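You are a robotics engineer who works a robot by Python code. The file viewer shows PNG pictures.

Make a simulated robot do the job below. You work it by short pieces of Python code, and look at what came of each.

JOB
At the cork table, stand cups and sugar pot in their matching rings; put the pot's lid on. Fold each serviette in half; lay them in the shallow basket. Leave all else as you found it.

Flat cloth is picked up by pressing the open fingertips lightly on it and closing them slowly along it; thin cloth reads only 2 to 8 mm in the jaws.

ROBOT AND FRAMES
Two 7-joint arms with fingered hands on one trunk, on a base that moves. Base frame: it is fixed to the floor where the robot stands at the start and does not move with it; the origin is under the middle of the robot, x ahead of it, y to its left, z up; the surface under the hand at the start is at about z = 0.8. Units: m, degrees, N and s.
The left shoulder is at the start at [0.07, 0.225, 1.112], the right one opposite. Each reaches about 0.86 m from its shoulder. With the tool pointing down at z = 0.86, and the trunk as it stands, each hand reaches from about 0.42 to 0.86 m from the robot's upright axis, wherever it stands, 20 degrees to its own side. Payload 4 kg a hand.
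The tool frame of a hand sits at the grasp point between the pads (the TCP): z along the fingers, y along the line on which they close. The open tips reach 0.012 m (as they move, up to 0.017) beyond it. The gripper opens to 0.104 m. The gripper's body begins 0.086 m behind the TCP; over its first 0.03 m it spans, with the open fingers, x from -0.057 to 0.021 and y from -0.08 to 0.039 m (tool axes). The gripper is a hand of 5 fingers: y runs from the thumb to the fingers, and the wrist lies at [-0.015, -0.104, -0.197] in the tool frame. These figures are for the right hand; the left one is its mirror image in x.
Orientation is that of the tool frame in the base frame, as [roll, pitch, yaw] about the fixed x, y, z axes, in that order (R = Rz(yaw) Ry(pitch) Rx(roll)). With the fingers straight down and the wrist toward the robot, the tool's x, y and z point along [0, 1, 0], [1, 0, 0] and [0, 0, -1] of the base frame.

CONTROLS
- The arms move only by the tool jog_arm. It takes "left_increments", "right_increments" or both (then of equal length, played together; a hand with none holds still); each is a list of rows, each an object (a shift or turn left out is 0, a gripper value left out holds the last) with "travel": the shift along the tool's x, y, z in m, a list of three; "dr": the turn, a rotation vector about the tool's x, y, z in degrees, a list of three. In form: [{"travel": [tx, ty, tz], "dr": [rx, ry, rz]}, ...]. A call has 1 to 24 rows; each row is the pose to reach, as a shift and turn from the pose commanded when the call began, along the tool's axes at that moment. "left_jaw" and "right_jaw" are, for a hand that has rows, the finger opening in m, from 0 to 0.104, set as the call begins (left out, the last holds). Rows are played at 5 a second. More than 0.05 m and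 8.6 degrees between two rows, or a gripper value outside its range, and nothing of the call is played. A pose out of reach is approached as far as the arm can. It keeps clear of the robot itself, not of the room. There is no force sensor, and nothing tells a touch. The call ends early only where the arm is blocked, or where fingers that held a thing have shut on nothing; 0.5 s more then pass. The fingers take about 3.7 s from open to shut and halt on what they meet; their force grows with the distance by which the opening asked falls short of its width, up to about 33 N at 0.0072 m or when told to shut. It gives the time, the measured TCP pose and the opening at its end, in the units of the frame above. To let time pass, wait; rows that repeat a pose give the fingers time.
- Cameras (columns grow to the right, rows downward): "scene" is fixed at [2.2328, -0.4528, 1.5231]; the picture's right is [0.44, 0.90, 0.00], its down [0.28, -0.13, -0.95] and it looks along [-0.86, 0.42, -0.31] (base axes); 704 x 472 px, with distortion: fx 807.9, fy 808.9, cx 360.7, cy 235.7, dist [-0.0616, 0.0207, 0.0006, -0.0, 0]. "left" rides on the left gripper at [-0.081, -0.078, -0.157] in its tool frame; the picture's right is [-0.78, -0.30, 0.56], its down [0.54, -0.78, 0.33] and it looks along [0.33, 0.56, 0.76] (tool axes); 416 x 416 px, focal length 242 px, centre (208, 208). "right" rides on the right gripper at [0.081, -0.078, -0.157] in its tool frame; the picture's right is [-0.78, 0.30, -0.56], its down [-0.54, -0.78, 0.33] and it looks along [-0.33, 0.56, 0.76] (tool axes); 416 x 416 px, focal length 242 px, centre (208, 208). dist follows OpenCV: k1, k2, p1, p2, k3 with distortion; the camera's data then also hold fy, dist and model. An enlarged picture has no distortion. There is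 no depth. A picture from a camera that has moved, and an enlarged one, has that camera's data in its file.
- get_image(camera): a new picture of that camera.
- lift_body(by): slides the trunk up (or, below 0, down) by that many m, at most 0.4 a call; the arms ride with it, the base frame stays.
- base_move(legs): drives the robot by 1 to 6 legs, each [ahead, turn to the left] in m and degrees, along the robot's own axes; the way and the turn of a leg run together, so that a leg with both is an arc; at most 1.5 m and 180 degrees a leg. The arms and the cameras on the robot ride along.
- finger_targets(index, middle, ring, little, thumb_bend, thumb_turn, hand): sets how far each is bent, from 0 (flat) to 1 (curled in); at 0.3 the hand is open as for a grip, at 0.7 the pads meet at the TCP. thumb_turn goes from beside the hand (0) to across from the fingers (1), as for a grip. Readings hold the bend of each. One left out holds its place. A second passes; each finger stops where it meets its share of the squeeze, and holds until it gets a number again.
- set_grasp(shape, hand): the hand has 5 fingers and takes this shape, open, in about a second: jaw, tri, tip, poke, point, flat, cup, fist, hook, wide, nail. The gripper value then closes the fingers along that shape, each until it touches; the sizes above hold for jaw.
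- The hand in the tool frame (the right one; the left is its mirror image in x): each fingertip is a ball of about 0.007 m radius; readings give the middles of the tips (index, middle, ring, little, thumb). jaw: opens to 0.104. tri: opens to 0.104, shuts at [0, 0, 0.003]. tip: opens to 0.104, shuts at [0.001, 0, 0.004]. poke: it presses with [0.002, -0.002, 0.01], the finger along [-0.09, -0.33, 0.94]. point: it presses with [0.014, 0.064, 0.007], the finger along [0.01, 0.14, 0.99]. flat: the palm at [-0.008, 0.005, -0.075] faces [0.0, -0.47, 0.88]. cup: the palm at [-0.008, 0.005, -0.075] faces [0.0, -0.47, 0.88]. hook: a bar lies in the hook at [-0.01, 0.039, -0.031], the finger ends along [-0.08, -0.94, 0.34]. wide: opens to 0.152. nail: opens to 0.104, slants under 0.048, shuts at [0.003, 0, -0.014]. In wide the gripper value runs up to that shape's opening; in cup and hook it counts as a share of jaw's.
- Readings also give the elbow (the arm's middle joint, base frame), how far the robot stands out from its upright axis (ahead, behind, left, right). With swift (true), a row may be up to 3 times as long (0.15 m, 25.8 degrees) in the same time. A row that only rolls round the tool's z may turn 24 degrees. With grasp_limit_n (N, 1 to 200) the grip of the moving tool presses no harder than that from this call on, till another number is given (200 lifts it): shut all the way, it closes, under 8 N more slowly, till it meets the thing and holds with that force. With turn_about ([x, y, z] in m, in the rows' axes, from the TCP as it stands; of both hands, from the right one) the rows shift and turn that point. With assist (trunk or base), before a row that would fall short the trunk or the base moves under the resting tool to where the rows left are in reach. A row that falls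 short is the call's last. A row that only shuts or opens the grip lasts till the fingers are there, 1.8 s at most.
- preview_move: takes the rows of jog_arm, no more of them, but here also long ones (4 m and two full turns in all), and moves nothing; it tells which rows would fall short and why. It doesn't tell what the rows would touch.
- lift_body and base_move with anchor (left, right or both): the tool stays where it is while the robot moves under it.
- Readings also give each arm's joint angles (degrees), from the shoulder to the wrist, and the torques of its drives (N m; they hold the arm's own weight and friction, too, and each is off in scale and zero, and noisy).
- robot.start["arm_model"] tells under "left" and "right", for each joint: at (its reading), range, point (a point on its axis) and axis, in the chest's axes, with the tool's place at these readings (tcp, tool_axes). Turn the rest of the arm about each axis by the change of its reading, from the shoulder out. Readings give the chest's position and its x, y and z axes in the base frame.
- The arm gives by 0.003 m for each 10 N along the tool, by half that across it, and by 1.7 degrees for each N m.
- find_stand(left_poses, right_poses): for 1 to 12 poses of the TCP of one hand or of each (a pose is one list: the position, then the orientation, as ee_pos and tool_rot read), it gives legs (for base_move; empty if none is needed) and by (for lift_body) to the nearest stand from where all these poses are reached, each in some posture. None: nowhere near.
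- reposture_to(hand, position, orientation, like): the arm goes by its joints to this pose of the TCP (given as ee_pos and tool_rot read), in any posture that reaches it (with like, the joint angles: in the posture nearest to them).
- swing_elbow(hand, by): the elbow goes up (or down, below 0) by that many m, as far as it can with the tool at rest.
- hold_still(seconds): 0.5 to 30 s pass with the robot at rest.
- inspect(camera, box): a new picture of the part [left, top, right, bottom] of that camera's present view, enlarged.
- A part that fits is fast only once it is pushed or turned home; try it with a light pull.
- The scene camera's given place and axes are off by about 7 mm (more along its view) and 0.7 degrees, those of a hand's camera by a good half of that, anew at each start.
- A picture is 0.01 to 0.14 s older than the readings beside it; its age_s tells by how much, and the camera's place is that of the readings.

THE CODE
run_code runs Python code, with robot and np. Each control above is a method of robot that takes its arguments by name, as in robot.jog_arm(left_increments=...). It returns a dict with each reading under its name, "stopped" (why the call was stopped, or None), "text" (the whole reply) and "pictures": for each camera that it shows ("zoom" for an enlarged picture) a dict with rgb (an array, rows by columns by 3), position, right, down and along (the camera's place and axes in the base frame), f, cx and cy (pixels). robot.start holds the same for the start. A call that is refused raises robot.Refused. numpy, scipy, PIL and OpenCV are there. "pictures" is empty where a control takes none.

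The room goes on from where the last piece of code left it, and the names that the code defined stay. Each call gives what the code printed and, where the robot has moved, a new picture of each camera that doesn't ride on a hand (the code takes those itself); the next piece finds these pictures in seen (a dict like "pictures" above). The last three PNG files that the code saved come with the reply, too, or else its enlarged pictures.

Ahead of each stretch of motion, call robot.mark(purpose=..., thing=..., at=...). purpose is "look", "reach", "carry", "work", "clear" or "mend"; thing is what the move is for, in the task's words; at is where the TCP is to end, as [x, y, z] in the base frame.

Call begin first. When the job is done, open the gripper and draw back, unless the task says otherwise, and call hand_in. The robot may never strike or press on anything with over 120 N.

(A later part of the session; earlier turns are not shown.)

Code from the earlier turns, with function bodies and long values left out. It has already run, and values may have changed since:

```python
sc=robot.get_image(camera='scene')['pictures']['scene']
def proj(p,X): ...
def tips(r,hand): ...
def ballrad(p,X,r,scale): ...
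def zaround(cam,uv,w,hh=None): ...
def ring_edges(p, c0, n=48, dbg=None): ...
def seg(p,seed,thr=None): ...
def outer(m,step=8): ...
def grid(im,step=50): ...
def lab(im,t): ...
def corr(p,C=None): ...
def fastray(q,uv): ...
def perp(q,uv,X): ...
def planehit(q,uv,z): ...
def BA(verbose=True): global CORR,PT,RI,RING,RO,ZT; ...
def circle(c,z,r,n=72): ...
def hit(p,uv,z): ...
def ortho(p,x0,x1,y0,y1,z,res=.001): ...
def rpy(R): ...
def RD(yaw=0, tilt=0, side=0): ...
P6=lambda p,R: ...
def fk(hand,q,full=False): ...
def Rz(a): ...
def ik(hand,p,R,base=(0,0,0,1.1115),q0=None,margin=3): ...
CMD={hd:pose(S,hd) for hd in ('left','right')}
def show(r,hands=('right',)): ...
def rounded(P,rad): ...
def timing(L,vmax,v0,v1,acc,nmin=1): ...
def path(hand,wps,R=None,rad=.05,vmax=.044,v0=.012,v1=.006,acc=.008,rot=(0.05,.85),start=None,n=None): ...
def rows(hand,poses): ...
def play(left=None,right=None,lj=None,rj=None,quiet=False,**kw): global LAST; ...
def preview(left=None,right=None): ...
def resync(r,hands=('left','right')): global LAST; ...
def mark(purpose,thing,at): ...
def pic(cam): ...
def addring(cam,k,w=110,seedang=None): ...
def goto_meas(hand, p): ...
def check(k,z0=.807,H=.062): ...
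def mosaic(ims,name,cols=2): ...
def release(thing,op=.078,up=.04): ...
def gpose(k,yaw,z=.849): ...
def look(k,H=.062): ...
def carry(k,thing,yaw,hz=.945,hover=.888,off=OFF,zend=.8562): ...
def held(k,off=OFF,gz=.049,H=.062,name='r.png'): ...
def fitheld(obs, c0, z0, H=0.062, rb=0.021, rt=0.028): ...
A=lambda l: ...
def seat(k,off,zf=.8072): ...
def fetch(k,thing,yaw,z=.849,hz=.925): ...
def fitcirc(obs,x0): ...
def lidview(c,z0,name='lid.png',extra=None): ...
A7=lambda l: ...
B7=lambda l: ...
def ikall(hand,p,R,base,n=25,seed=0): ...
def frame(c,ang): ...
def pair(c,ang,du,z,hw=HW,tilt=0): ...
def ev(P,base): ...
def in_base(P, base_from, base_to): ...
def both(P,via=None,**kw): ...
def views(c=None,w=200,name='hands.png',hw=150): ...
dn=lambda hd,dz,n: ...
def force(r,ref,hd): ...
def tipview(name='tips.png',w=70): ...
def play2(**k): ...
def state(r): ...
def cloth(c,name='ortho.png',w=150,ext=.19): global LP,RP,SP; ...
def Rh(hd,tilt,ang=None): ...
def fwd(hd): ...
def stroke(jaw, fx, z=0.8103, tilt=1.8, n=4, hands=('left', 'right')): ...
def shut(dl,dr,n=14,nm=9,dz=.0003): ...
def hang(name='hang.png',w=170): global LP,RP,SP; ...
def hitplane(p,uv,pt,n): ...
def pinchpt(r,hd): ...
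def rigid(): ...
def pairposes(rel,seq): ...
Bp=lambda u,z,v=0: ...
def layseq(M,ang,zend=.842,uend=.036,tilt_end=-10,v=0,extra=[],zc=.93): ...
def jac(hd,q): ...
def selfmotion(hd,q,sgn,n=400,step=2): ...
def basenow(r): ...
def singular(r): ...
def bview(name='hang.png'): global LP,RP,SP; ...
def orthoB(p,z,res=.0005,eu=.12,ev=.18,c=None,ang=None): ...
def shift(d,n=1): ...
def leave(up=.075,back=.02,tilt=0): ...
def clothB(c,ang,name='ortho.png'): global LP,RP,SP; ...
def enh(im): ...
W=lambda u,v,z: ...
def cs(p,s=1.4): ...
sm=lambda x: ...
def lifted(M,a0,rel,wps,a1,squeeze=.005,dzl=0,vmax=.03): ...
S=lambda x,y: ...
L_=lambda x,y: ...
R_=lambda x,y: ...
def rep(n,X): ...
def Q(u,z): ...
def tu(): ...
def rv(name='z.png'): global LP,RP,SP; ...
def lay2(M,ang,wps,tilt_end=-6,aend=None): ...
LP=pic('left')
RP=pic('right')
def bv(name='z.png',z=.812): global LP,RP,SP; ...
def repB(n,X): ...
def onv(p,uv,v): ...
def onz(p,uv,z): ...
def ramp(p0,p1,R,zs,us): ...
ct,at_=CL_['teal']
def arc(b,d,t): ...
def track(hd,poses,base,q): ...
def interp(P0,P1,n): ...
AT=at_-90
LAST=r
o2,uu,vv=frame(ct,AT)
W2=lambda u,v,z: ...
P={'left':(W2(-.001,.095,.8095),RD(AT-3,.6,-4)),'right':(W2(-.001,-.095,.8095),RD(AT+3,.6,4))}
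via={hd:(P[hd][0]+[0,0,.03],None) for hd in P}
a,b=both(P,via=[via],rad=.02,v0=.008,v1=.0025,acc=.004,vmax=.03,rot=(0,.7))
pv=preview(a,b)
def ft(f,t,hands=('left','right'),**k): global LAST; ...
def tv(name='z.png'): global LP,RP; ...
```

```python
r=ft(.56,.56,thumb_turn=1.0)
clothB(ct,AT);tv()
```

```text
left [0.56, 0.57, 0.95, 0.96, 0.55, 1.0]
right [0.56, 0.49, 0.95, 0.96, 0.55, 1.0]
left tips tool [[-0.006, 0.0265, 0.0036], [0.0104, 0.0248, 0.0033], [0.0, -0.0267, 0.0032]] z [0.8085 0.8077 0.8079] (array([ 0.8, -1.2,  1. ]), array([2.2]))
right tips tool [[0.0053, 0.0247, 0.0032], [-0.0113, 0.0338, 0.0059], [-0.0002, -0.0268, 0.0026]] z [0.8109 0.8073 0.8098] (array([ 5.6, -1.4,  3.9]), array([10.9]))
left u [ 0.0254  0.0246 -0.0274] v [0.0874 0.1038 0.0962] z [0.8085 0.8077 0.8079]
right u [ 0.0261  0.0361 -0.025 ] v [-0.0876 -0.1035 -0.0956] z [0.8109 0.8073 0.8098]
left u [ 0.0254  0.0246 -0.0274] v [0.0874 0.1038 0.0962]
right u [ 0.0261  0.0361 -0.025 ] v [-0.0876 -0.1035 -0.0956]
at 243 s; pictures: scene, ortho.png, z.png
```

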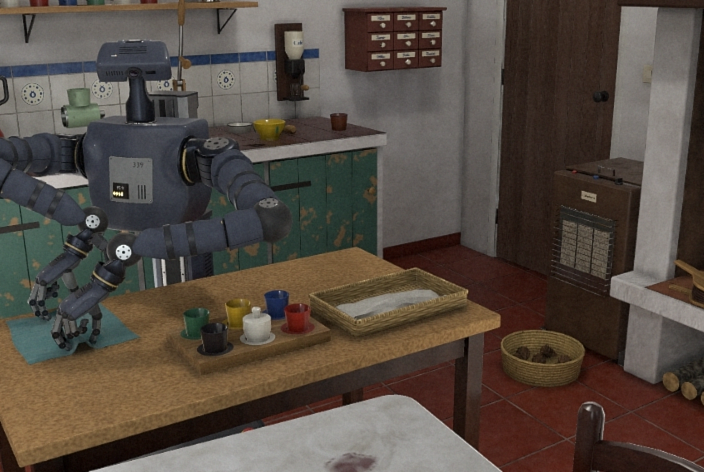

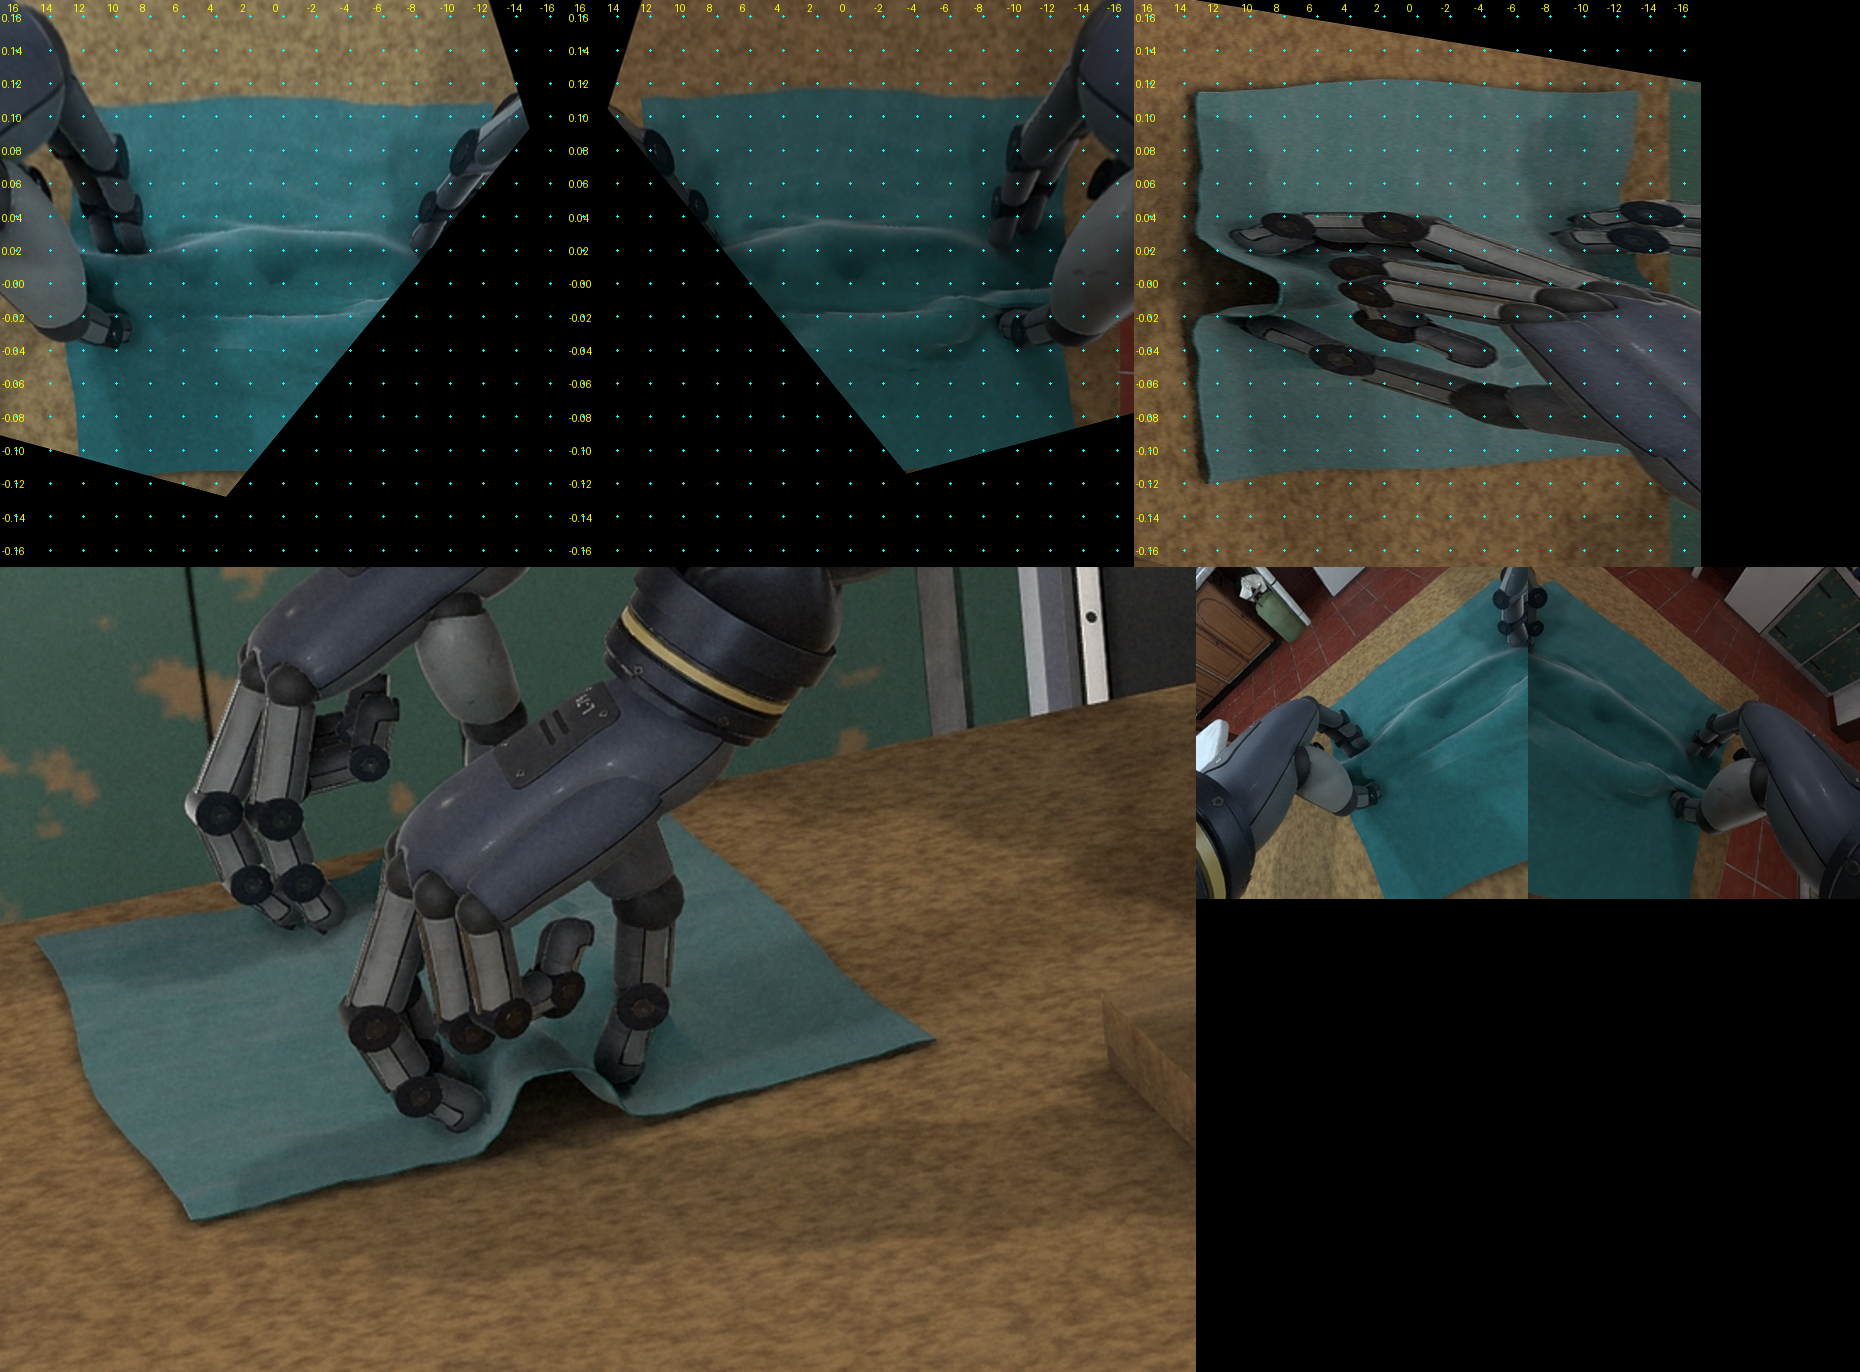

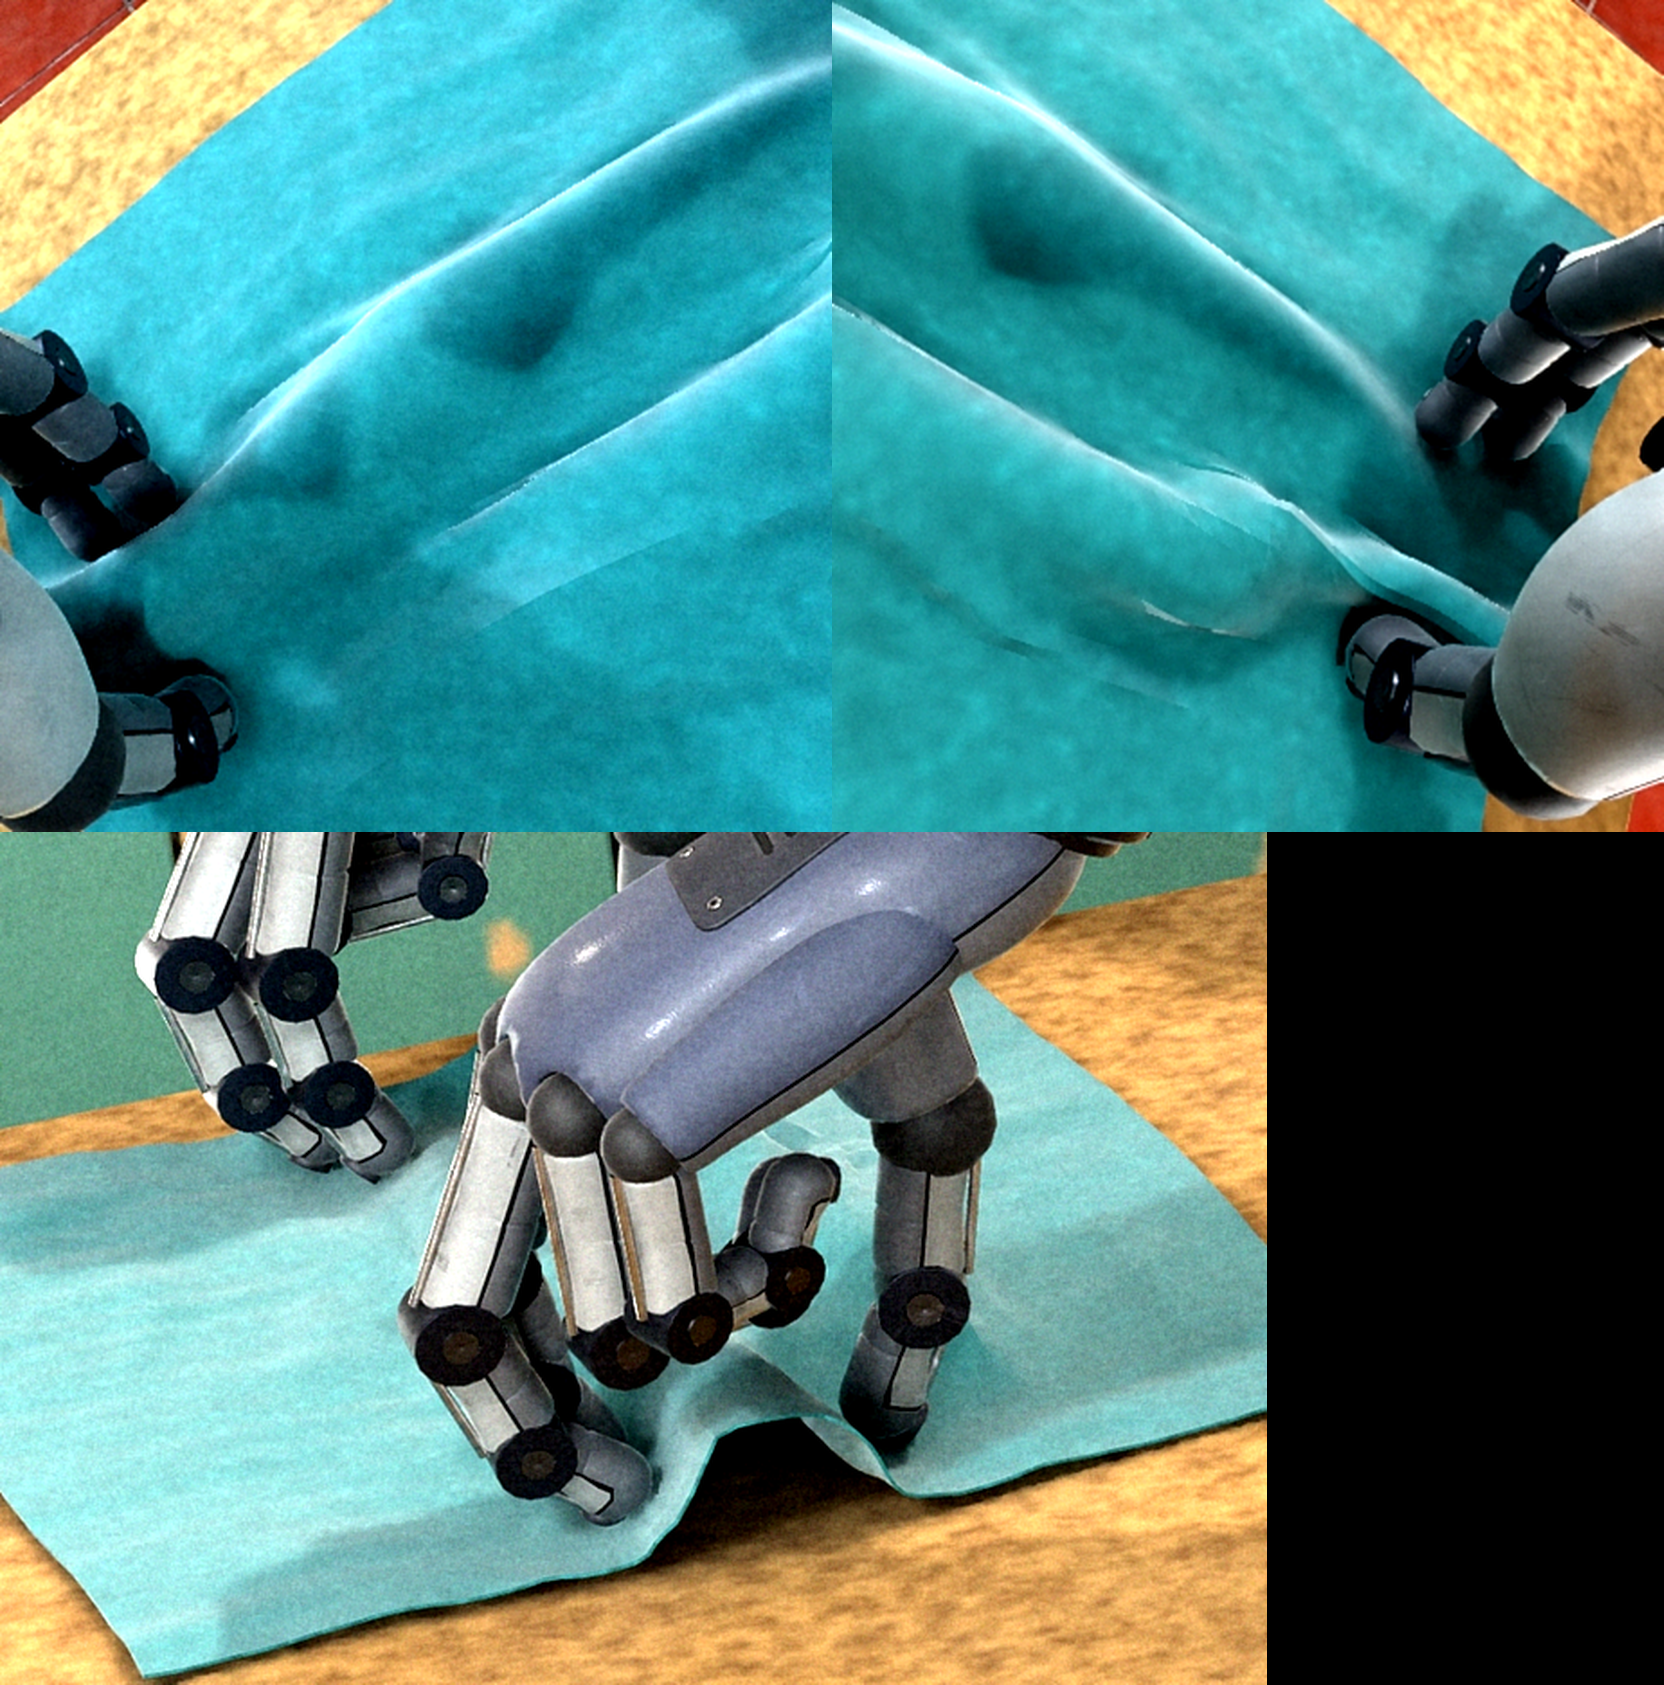

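```python
r=ft(.73,.77,hands=('left',),thumb_turn=1.0)
pl,Rl=CMD['left'];pr,Rr=CMD['right']
ss=[.1,.3,.55,.8,.95,1]
a=[(pl+np.array([0,0,.02])*s-vv*.001*s,Rl) for s in ss]
b=[(pr+np.array([0,0,.0012])*s,Rr) for s in ss]
r=play2(left=a,right=b);state(r);tu()
clothB(ct,AT);tv()
```

```text
left [0.67, 0.71, 0.95, 0.96, 0.73, 1.0]
right [0.56, 0.51, 0.95, 0.96, 0.55, 1.0]
left tips tool [[-0.0059, 0.0102, 0.0043], [0.0105, 0.0066, 0.0014], [-0.0026, -0.0031, 0.0014]] z [0.8067 0.8085 0.8092] (array([ 1.2, -3.5, -0.4]), array([2.7]))
right tips tool [[0.0053, 0.0247, 0.0032], [-0.0105, 0.0314, 0.0037], [-0.0002, -0.0268, 0.0026]] z [0.8105 0.809  0.8096] (array([ 5.5, -0.3,  3. ]), array([9.8]))
left u [ 0.0093  0.0066 -0.0038] v [0.0875 0.1043 0.0918] z [0.8067 0.8085 0.8092]
right u [ 0.0259  0.0334 -0.0253] v [-0.0875 -0.1029 -0.0956] z [0.8105 0.809  0.8096]
left t 245.5 pos [ 0.5723 -0.2889  0.8291] err mm [ 0.4  0.3 -0.4] rot err [ 0.    0.   -0.06] gap 0.0 q [ 75.  47. -87. 108.  68. -49.  22.] elbow [0.65, 0.124, 1.05]
right t 245.5 pos [ 0.3845 -0.3109  0.8133] err mm [ 0.6 -2.   2.6] rot err [-0.49 -0.08 -0.08] gap 0.0367 q [ 101.    8. -121.  124. -116.   94.  -20.] elbow [0.246, -0.459, 1.165]
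stopped None chest [0.122, -0.0074, 1.1117] base [0.1222, -0.0064, -42.4]
left tips tool [[-0.0056, 0.0103, 0.0042], [0.0107, 0.0054, 0.0], [-0.0032, -0.0042, 0.0014]] z [0.8254 0.8284 0.8279] (array([ 0.4, -2.2, -3.5]), array([-1.8]))
right tips tool [[0.0053, 0.0247, 0.0032], [-0.0109, 0.0303, 0.0051], [-0.0007, -0.0253, 0.0028]] z [0.811 0.808 0.81 ] (array([ 5.2, -0.3, -0.2]), array([6.2]))
left u [ 0.0088  0.0047 -0.0056] v [0.088  0.1048 0.0914] z [0.8254 0.8284 0.8279]
right u [ 0.0255  0.0319 -0.0242] v [-0.0879 -0.1036 -0.0964] z [0.811 0.808 0.81 ]
left u [ 0.0088  0.0047 -0.0056] v [0.088  0.1048 0.0914]
right u [ 0.0255  0.0319 -0.0242] v [-0.0879 -0.1036 -0.0964]
at 246 s; pictures: scene, ortho.png, z.png
```

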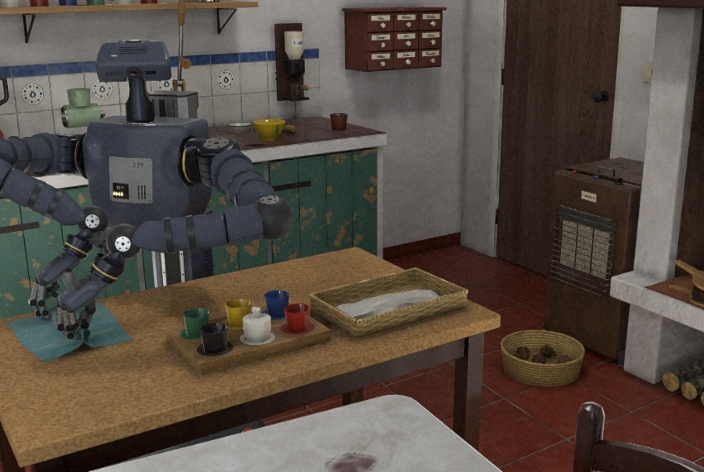

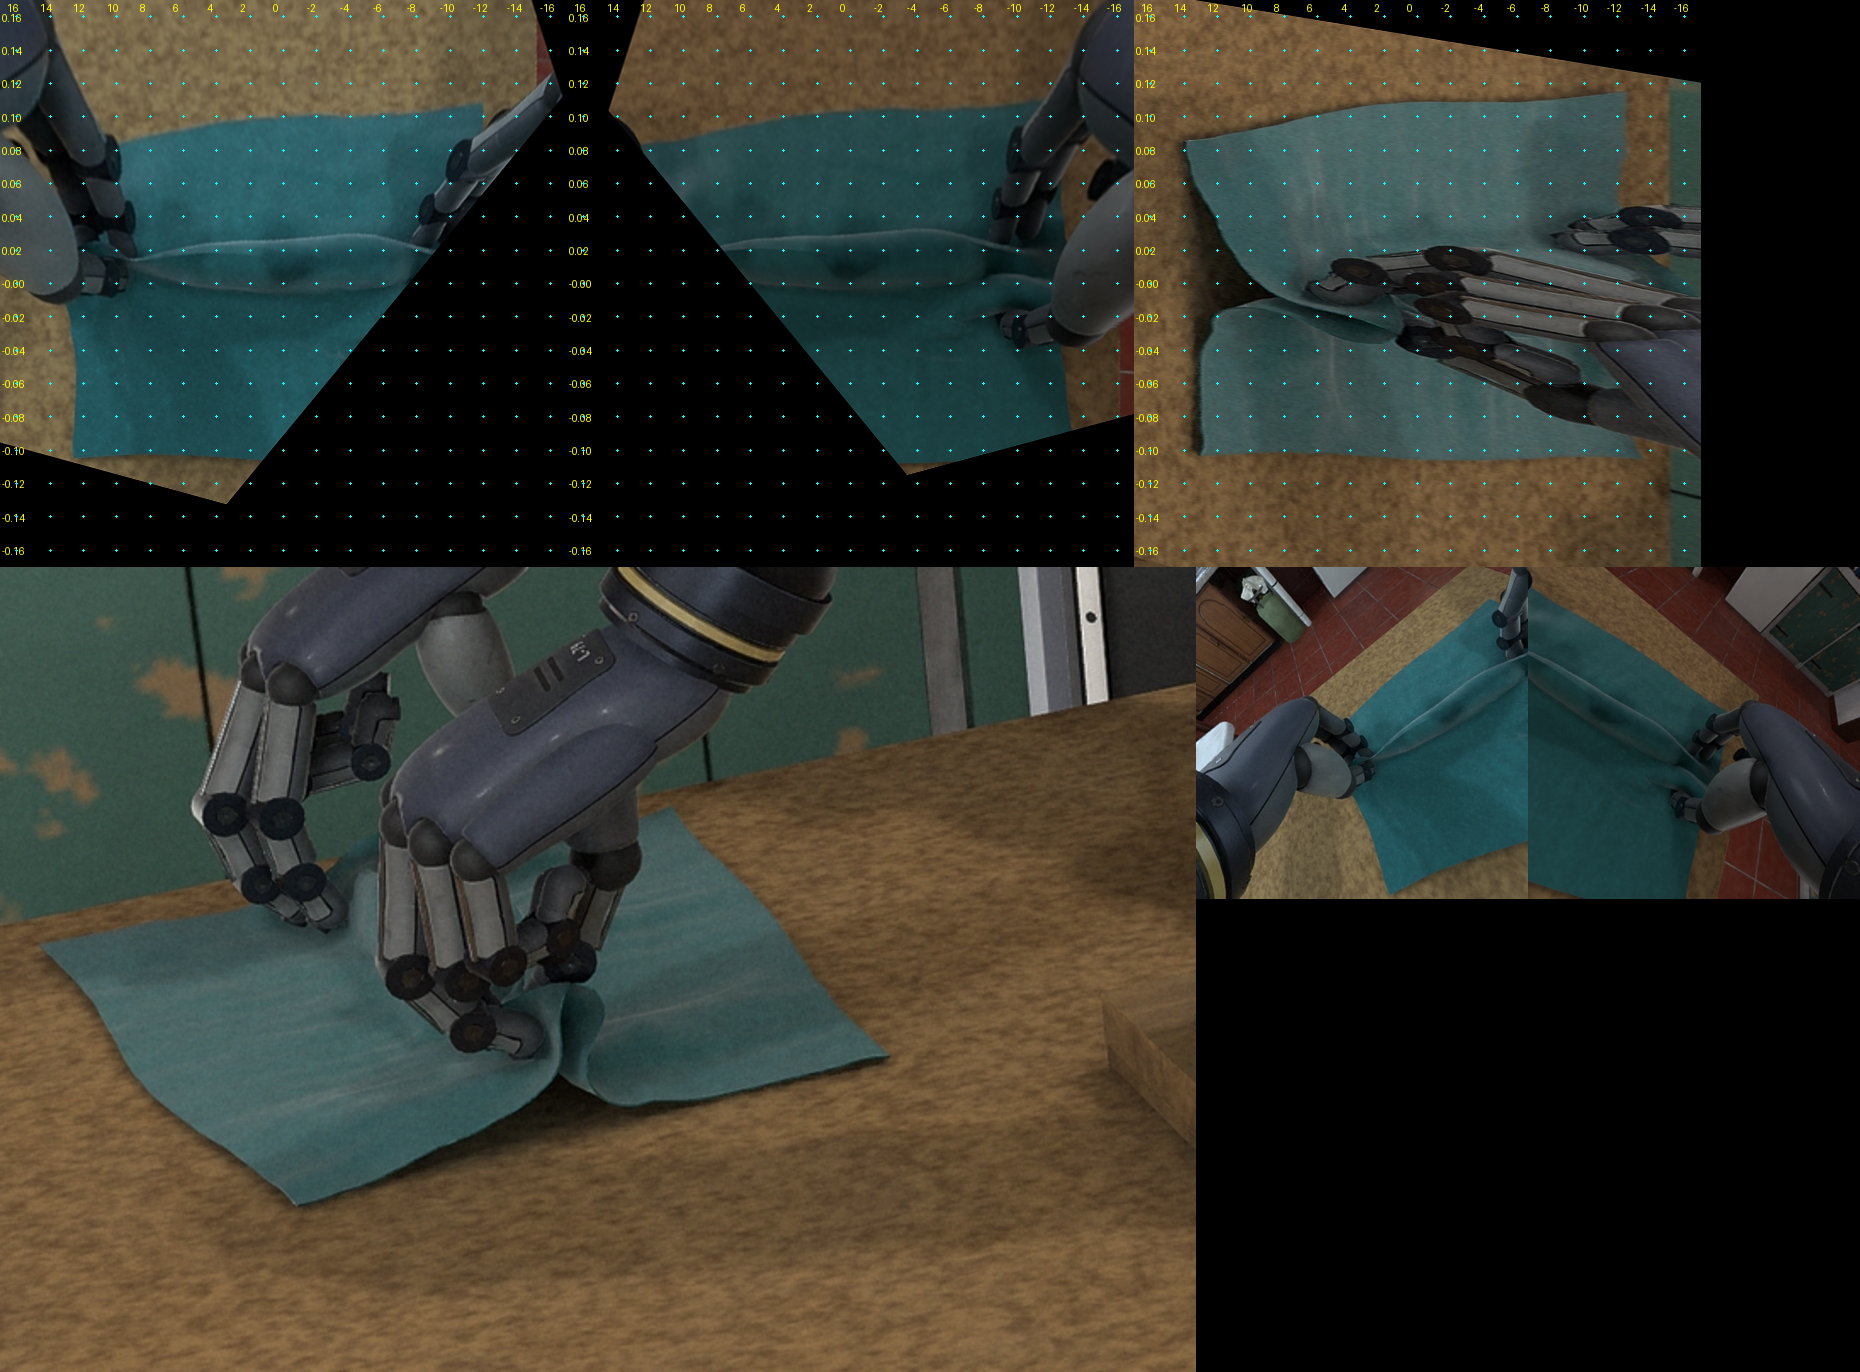

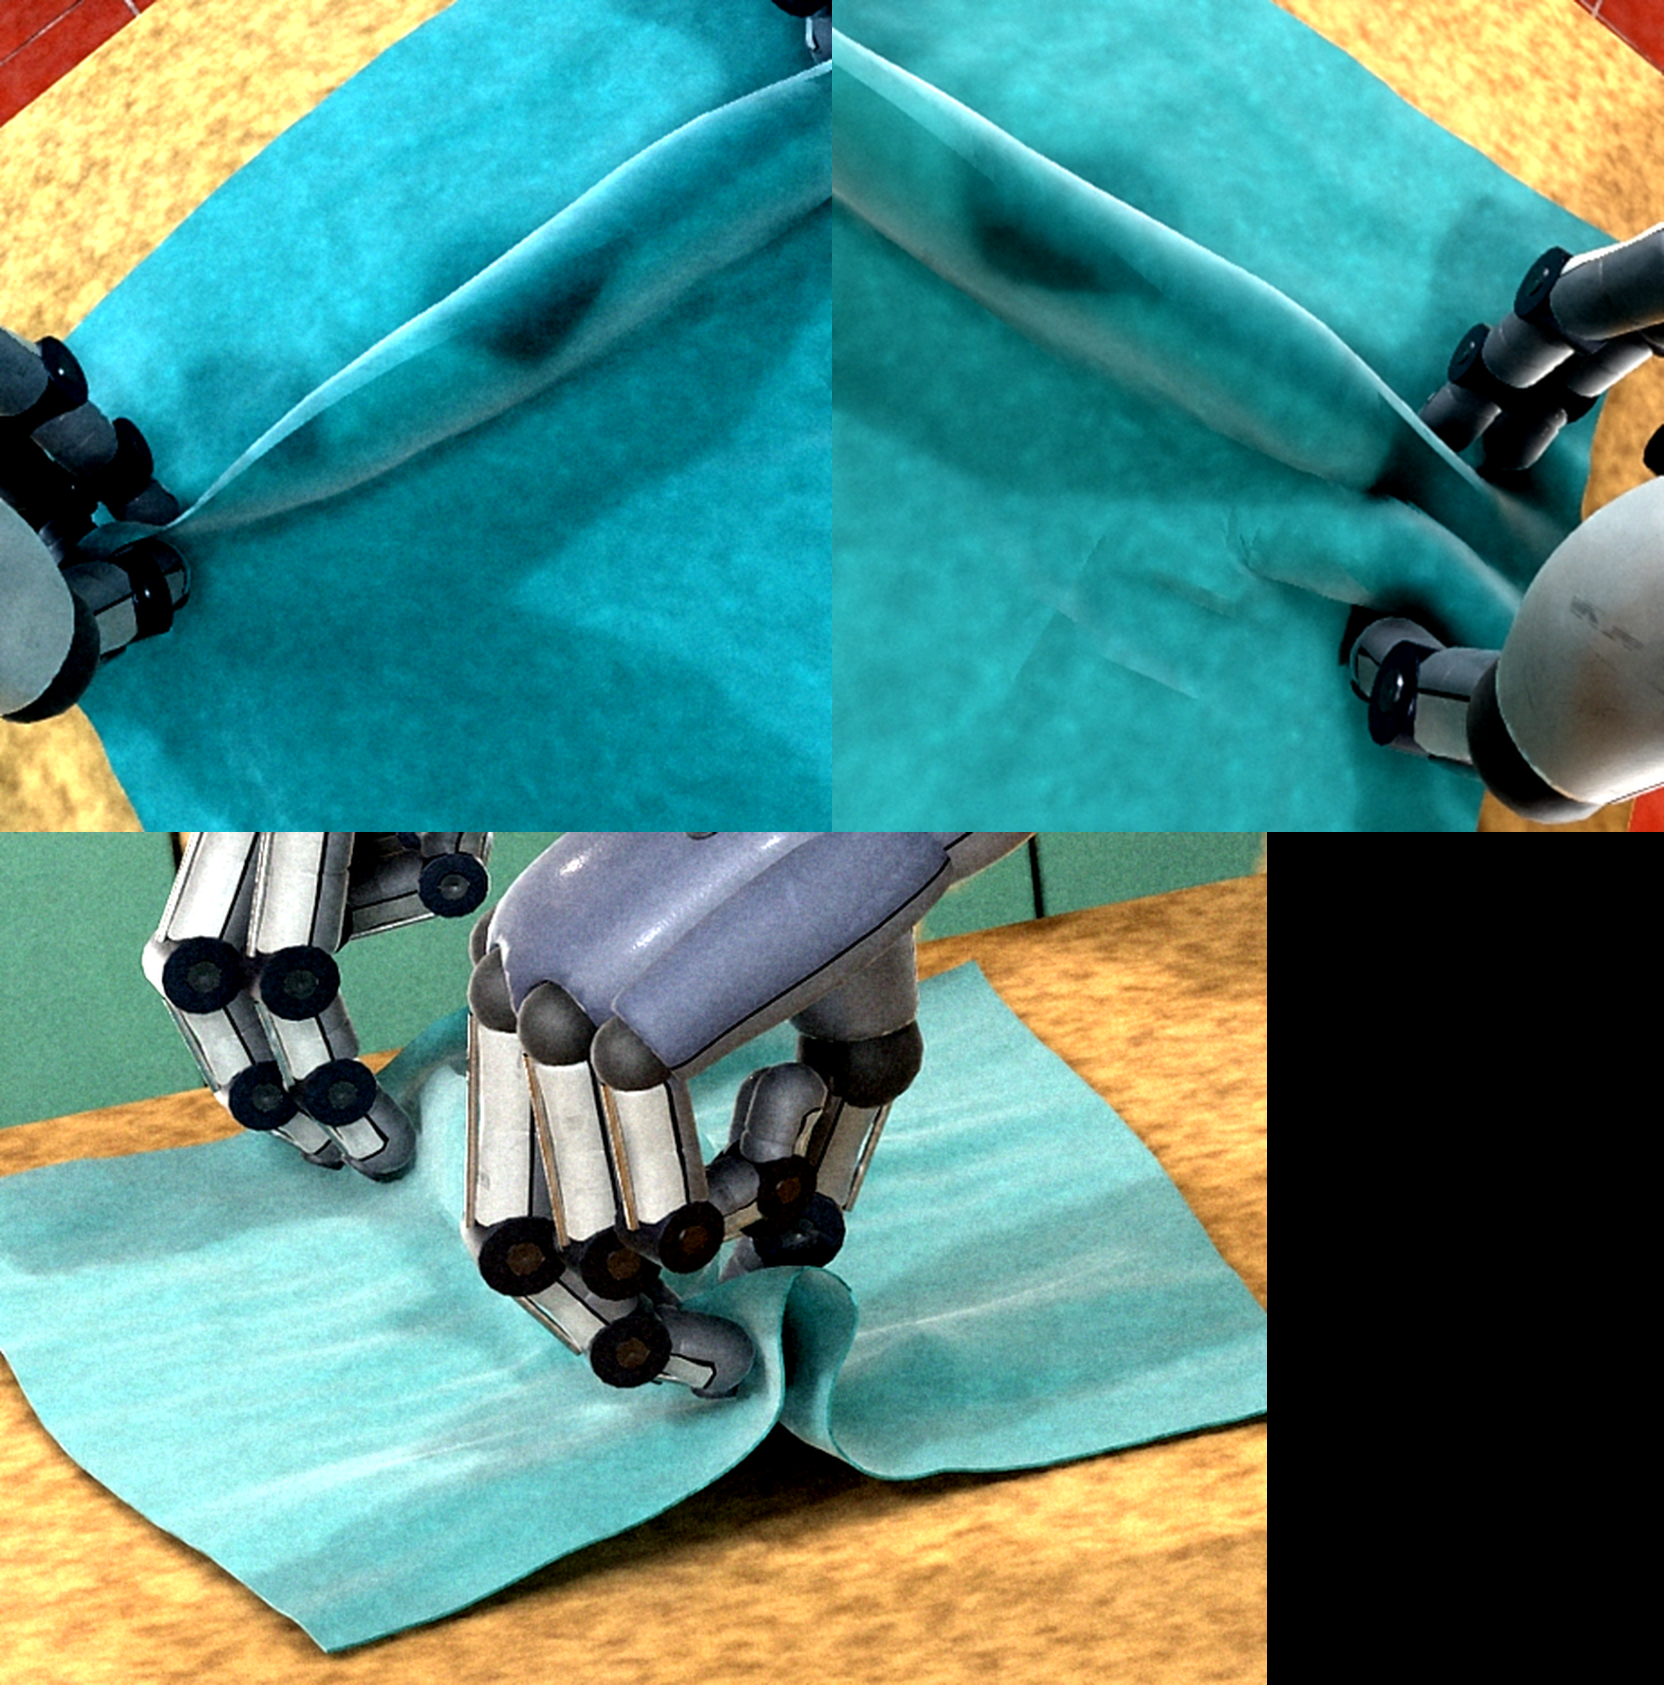

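```python
pr,Rr=CMD['right'];q=pr+[0,0,.002]+uu*.004
r=play2(right=[((pr+q)/2,Rr),(q,Rr)])
r=ft(.73,.77,hands=('right',),thumb_turn=1.0)
clothB(ct,AT);tv()
```

```text
right t 246.2 pos [ 0.385  -0.3129  0.8133] err mm [0.7 0.  0.6] rot err [-0.21  0.07 -0.06] gap 0.0367 q [ 101.    8. -121.  124. -116.   93.  -20.] elbow [0.243, -0.461, 1.166]
stopped None chest [0.1221, -0.0074, 1.1117] base [0.1222, -0.0064, -42.4]
left [0.68, 0.72, 0.95, 0.96, 0.72, 1.0]
right [0.68, 0.7, 0.95, 0.96, 0.73, 1.0]
left tips tool [[-0.0056, 0.0103, 0.0042], [0.0098, 0.0048, 0.0], [-0.0032, -0.0042, 0.0014]] z [0.8256 0.8287 0.8281] (array([ 0.1, -1.8, -2.8]), array([-1.5]))
right tips tool [[0.0061, 0.0106, 0.0037], [-0.01, 0.0084, 0.0017], [0.001, -0.0048, 0.0013]] z [0.8094 0.8103 0.8113] (array([ 3.8,  2.4, -7.3]), array([-2.9]))
left u [ 0.0089  0.0042 -0.0055] v [0.0881 0.104  0.0915] z [0.8256 0.8287 0.8281]
right u [ 0.0132  0.0118 -0.0019] v [-0.088  -0.1043 -0.094 ] z [0.8094 0.8103 0.8113]
left u [ 0.0089  0.0042 -0.0055] v [0.0881 0.104  0.0915]
right u [ 0.0132  0.0118 -0.0019] v [-0.088  -0.1043 -0.094 ]
at 247 s; pictures: scene, ortho.png, z.png
```

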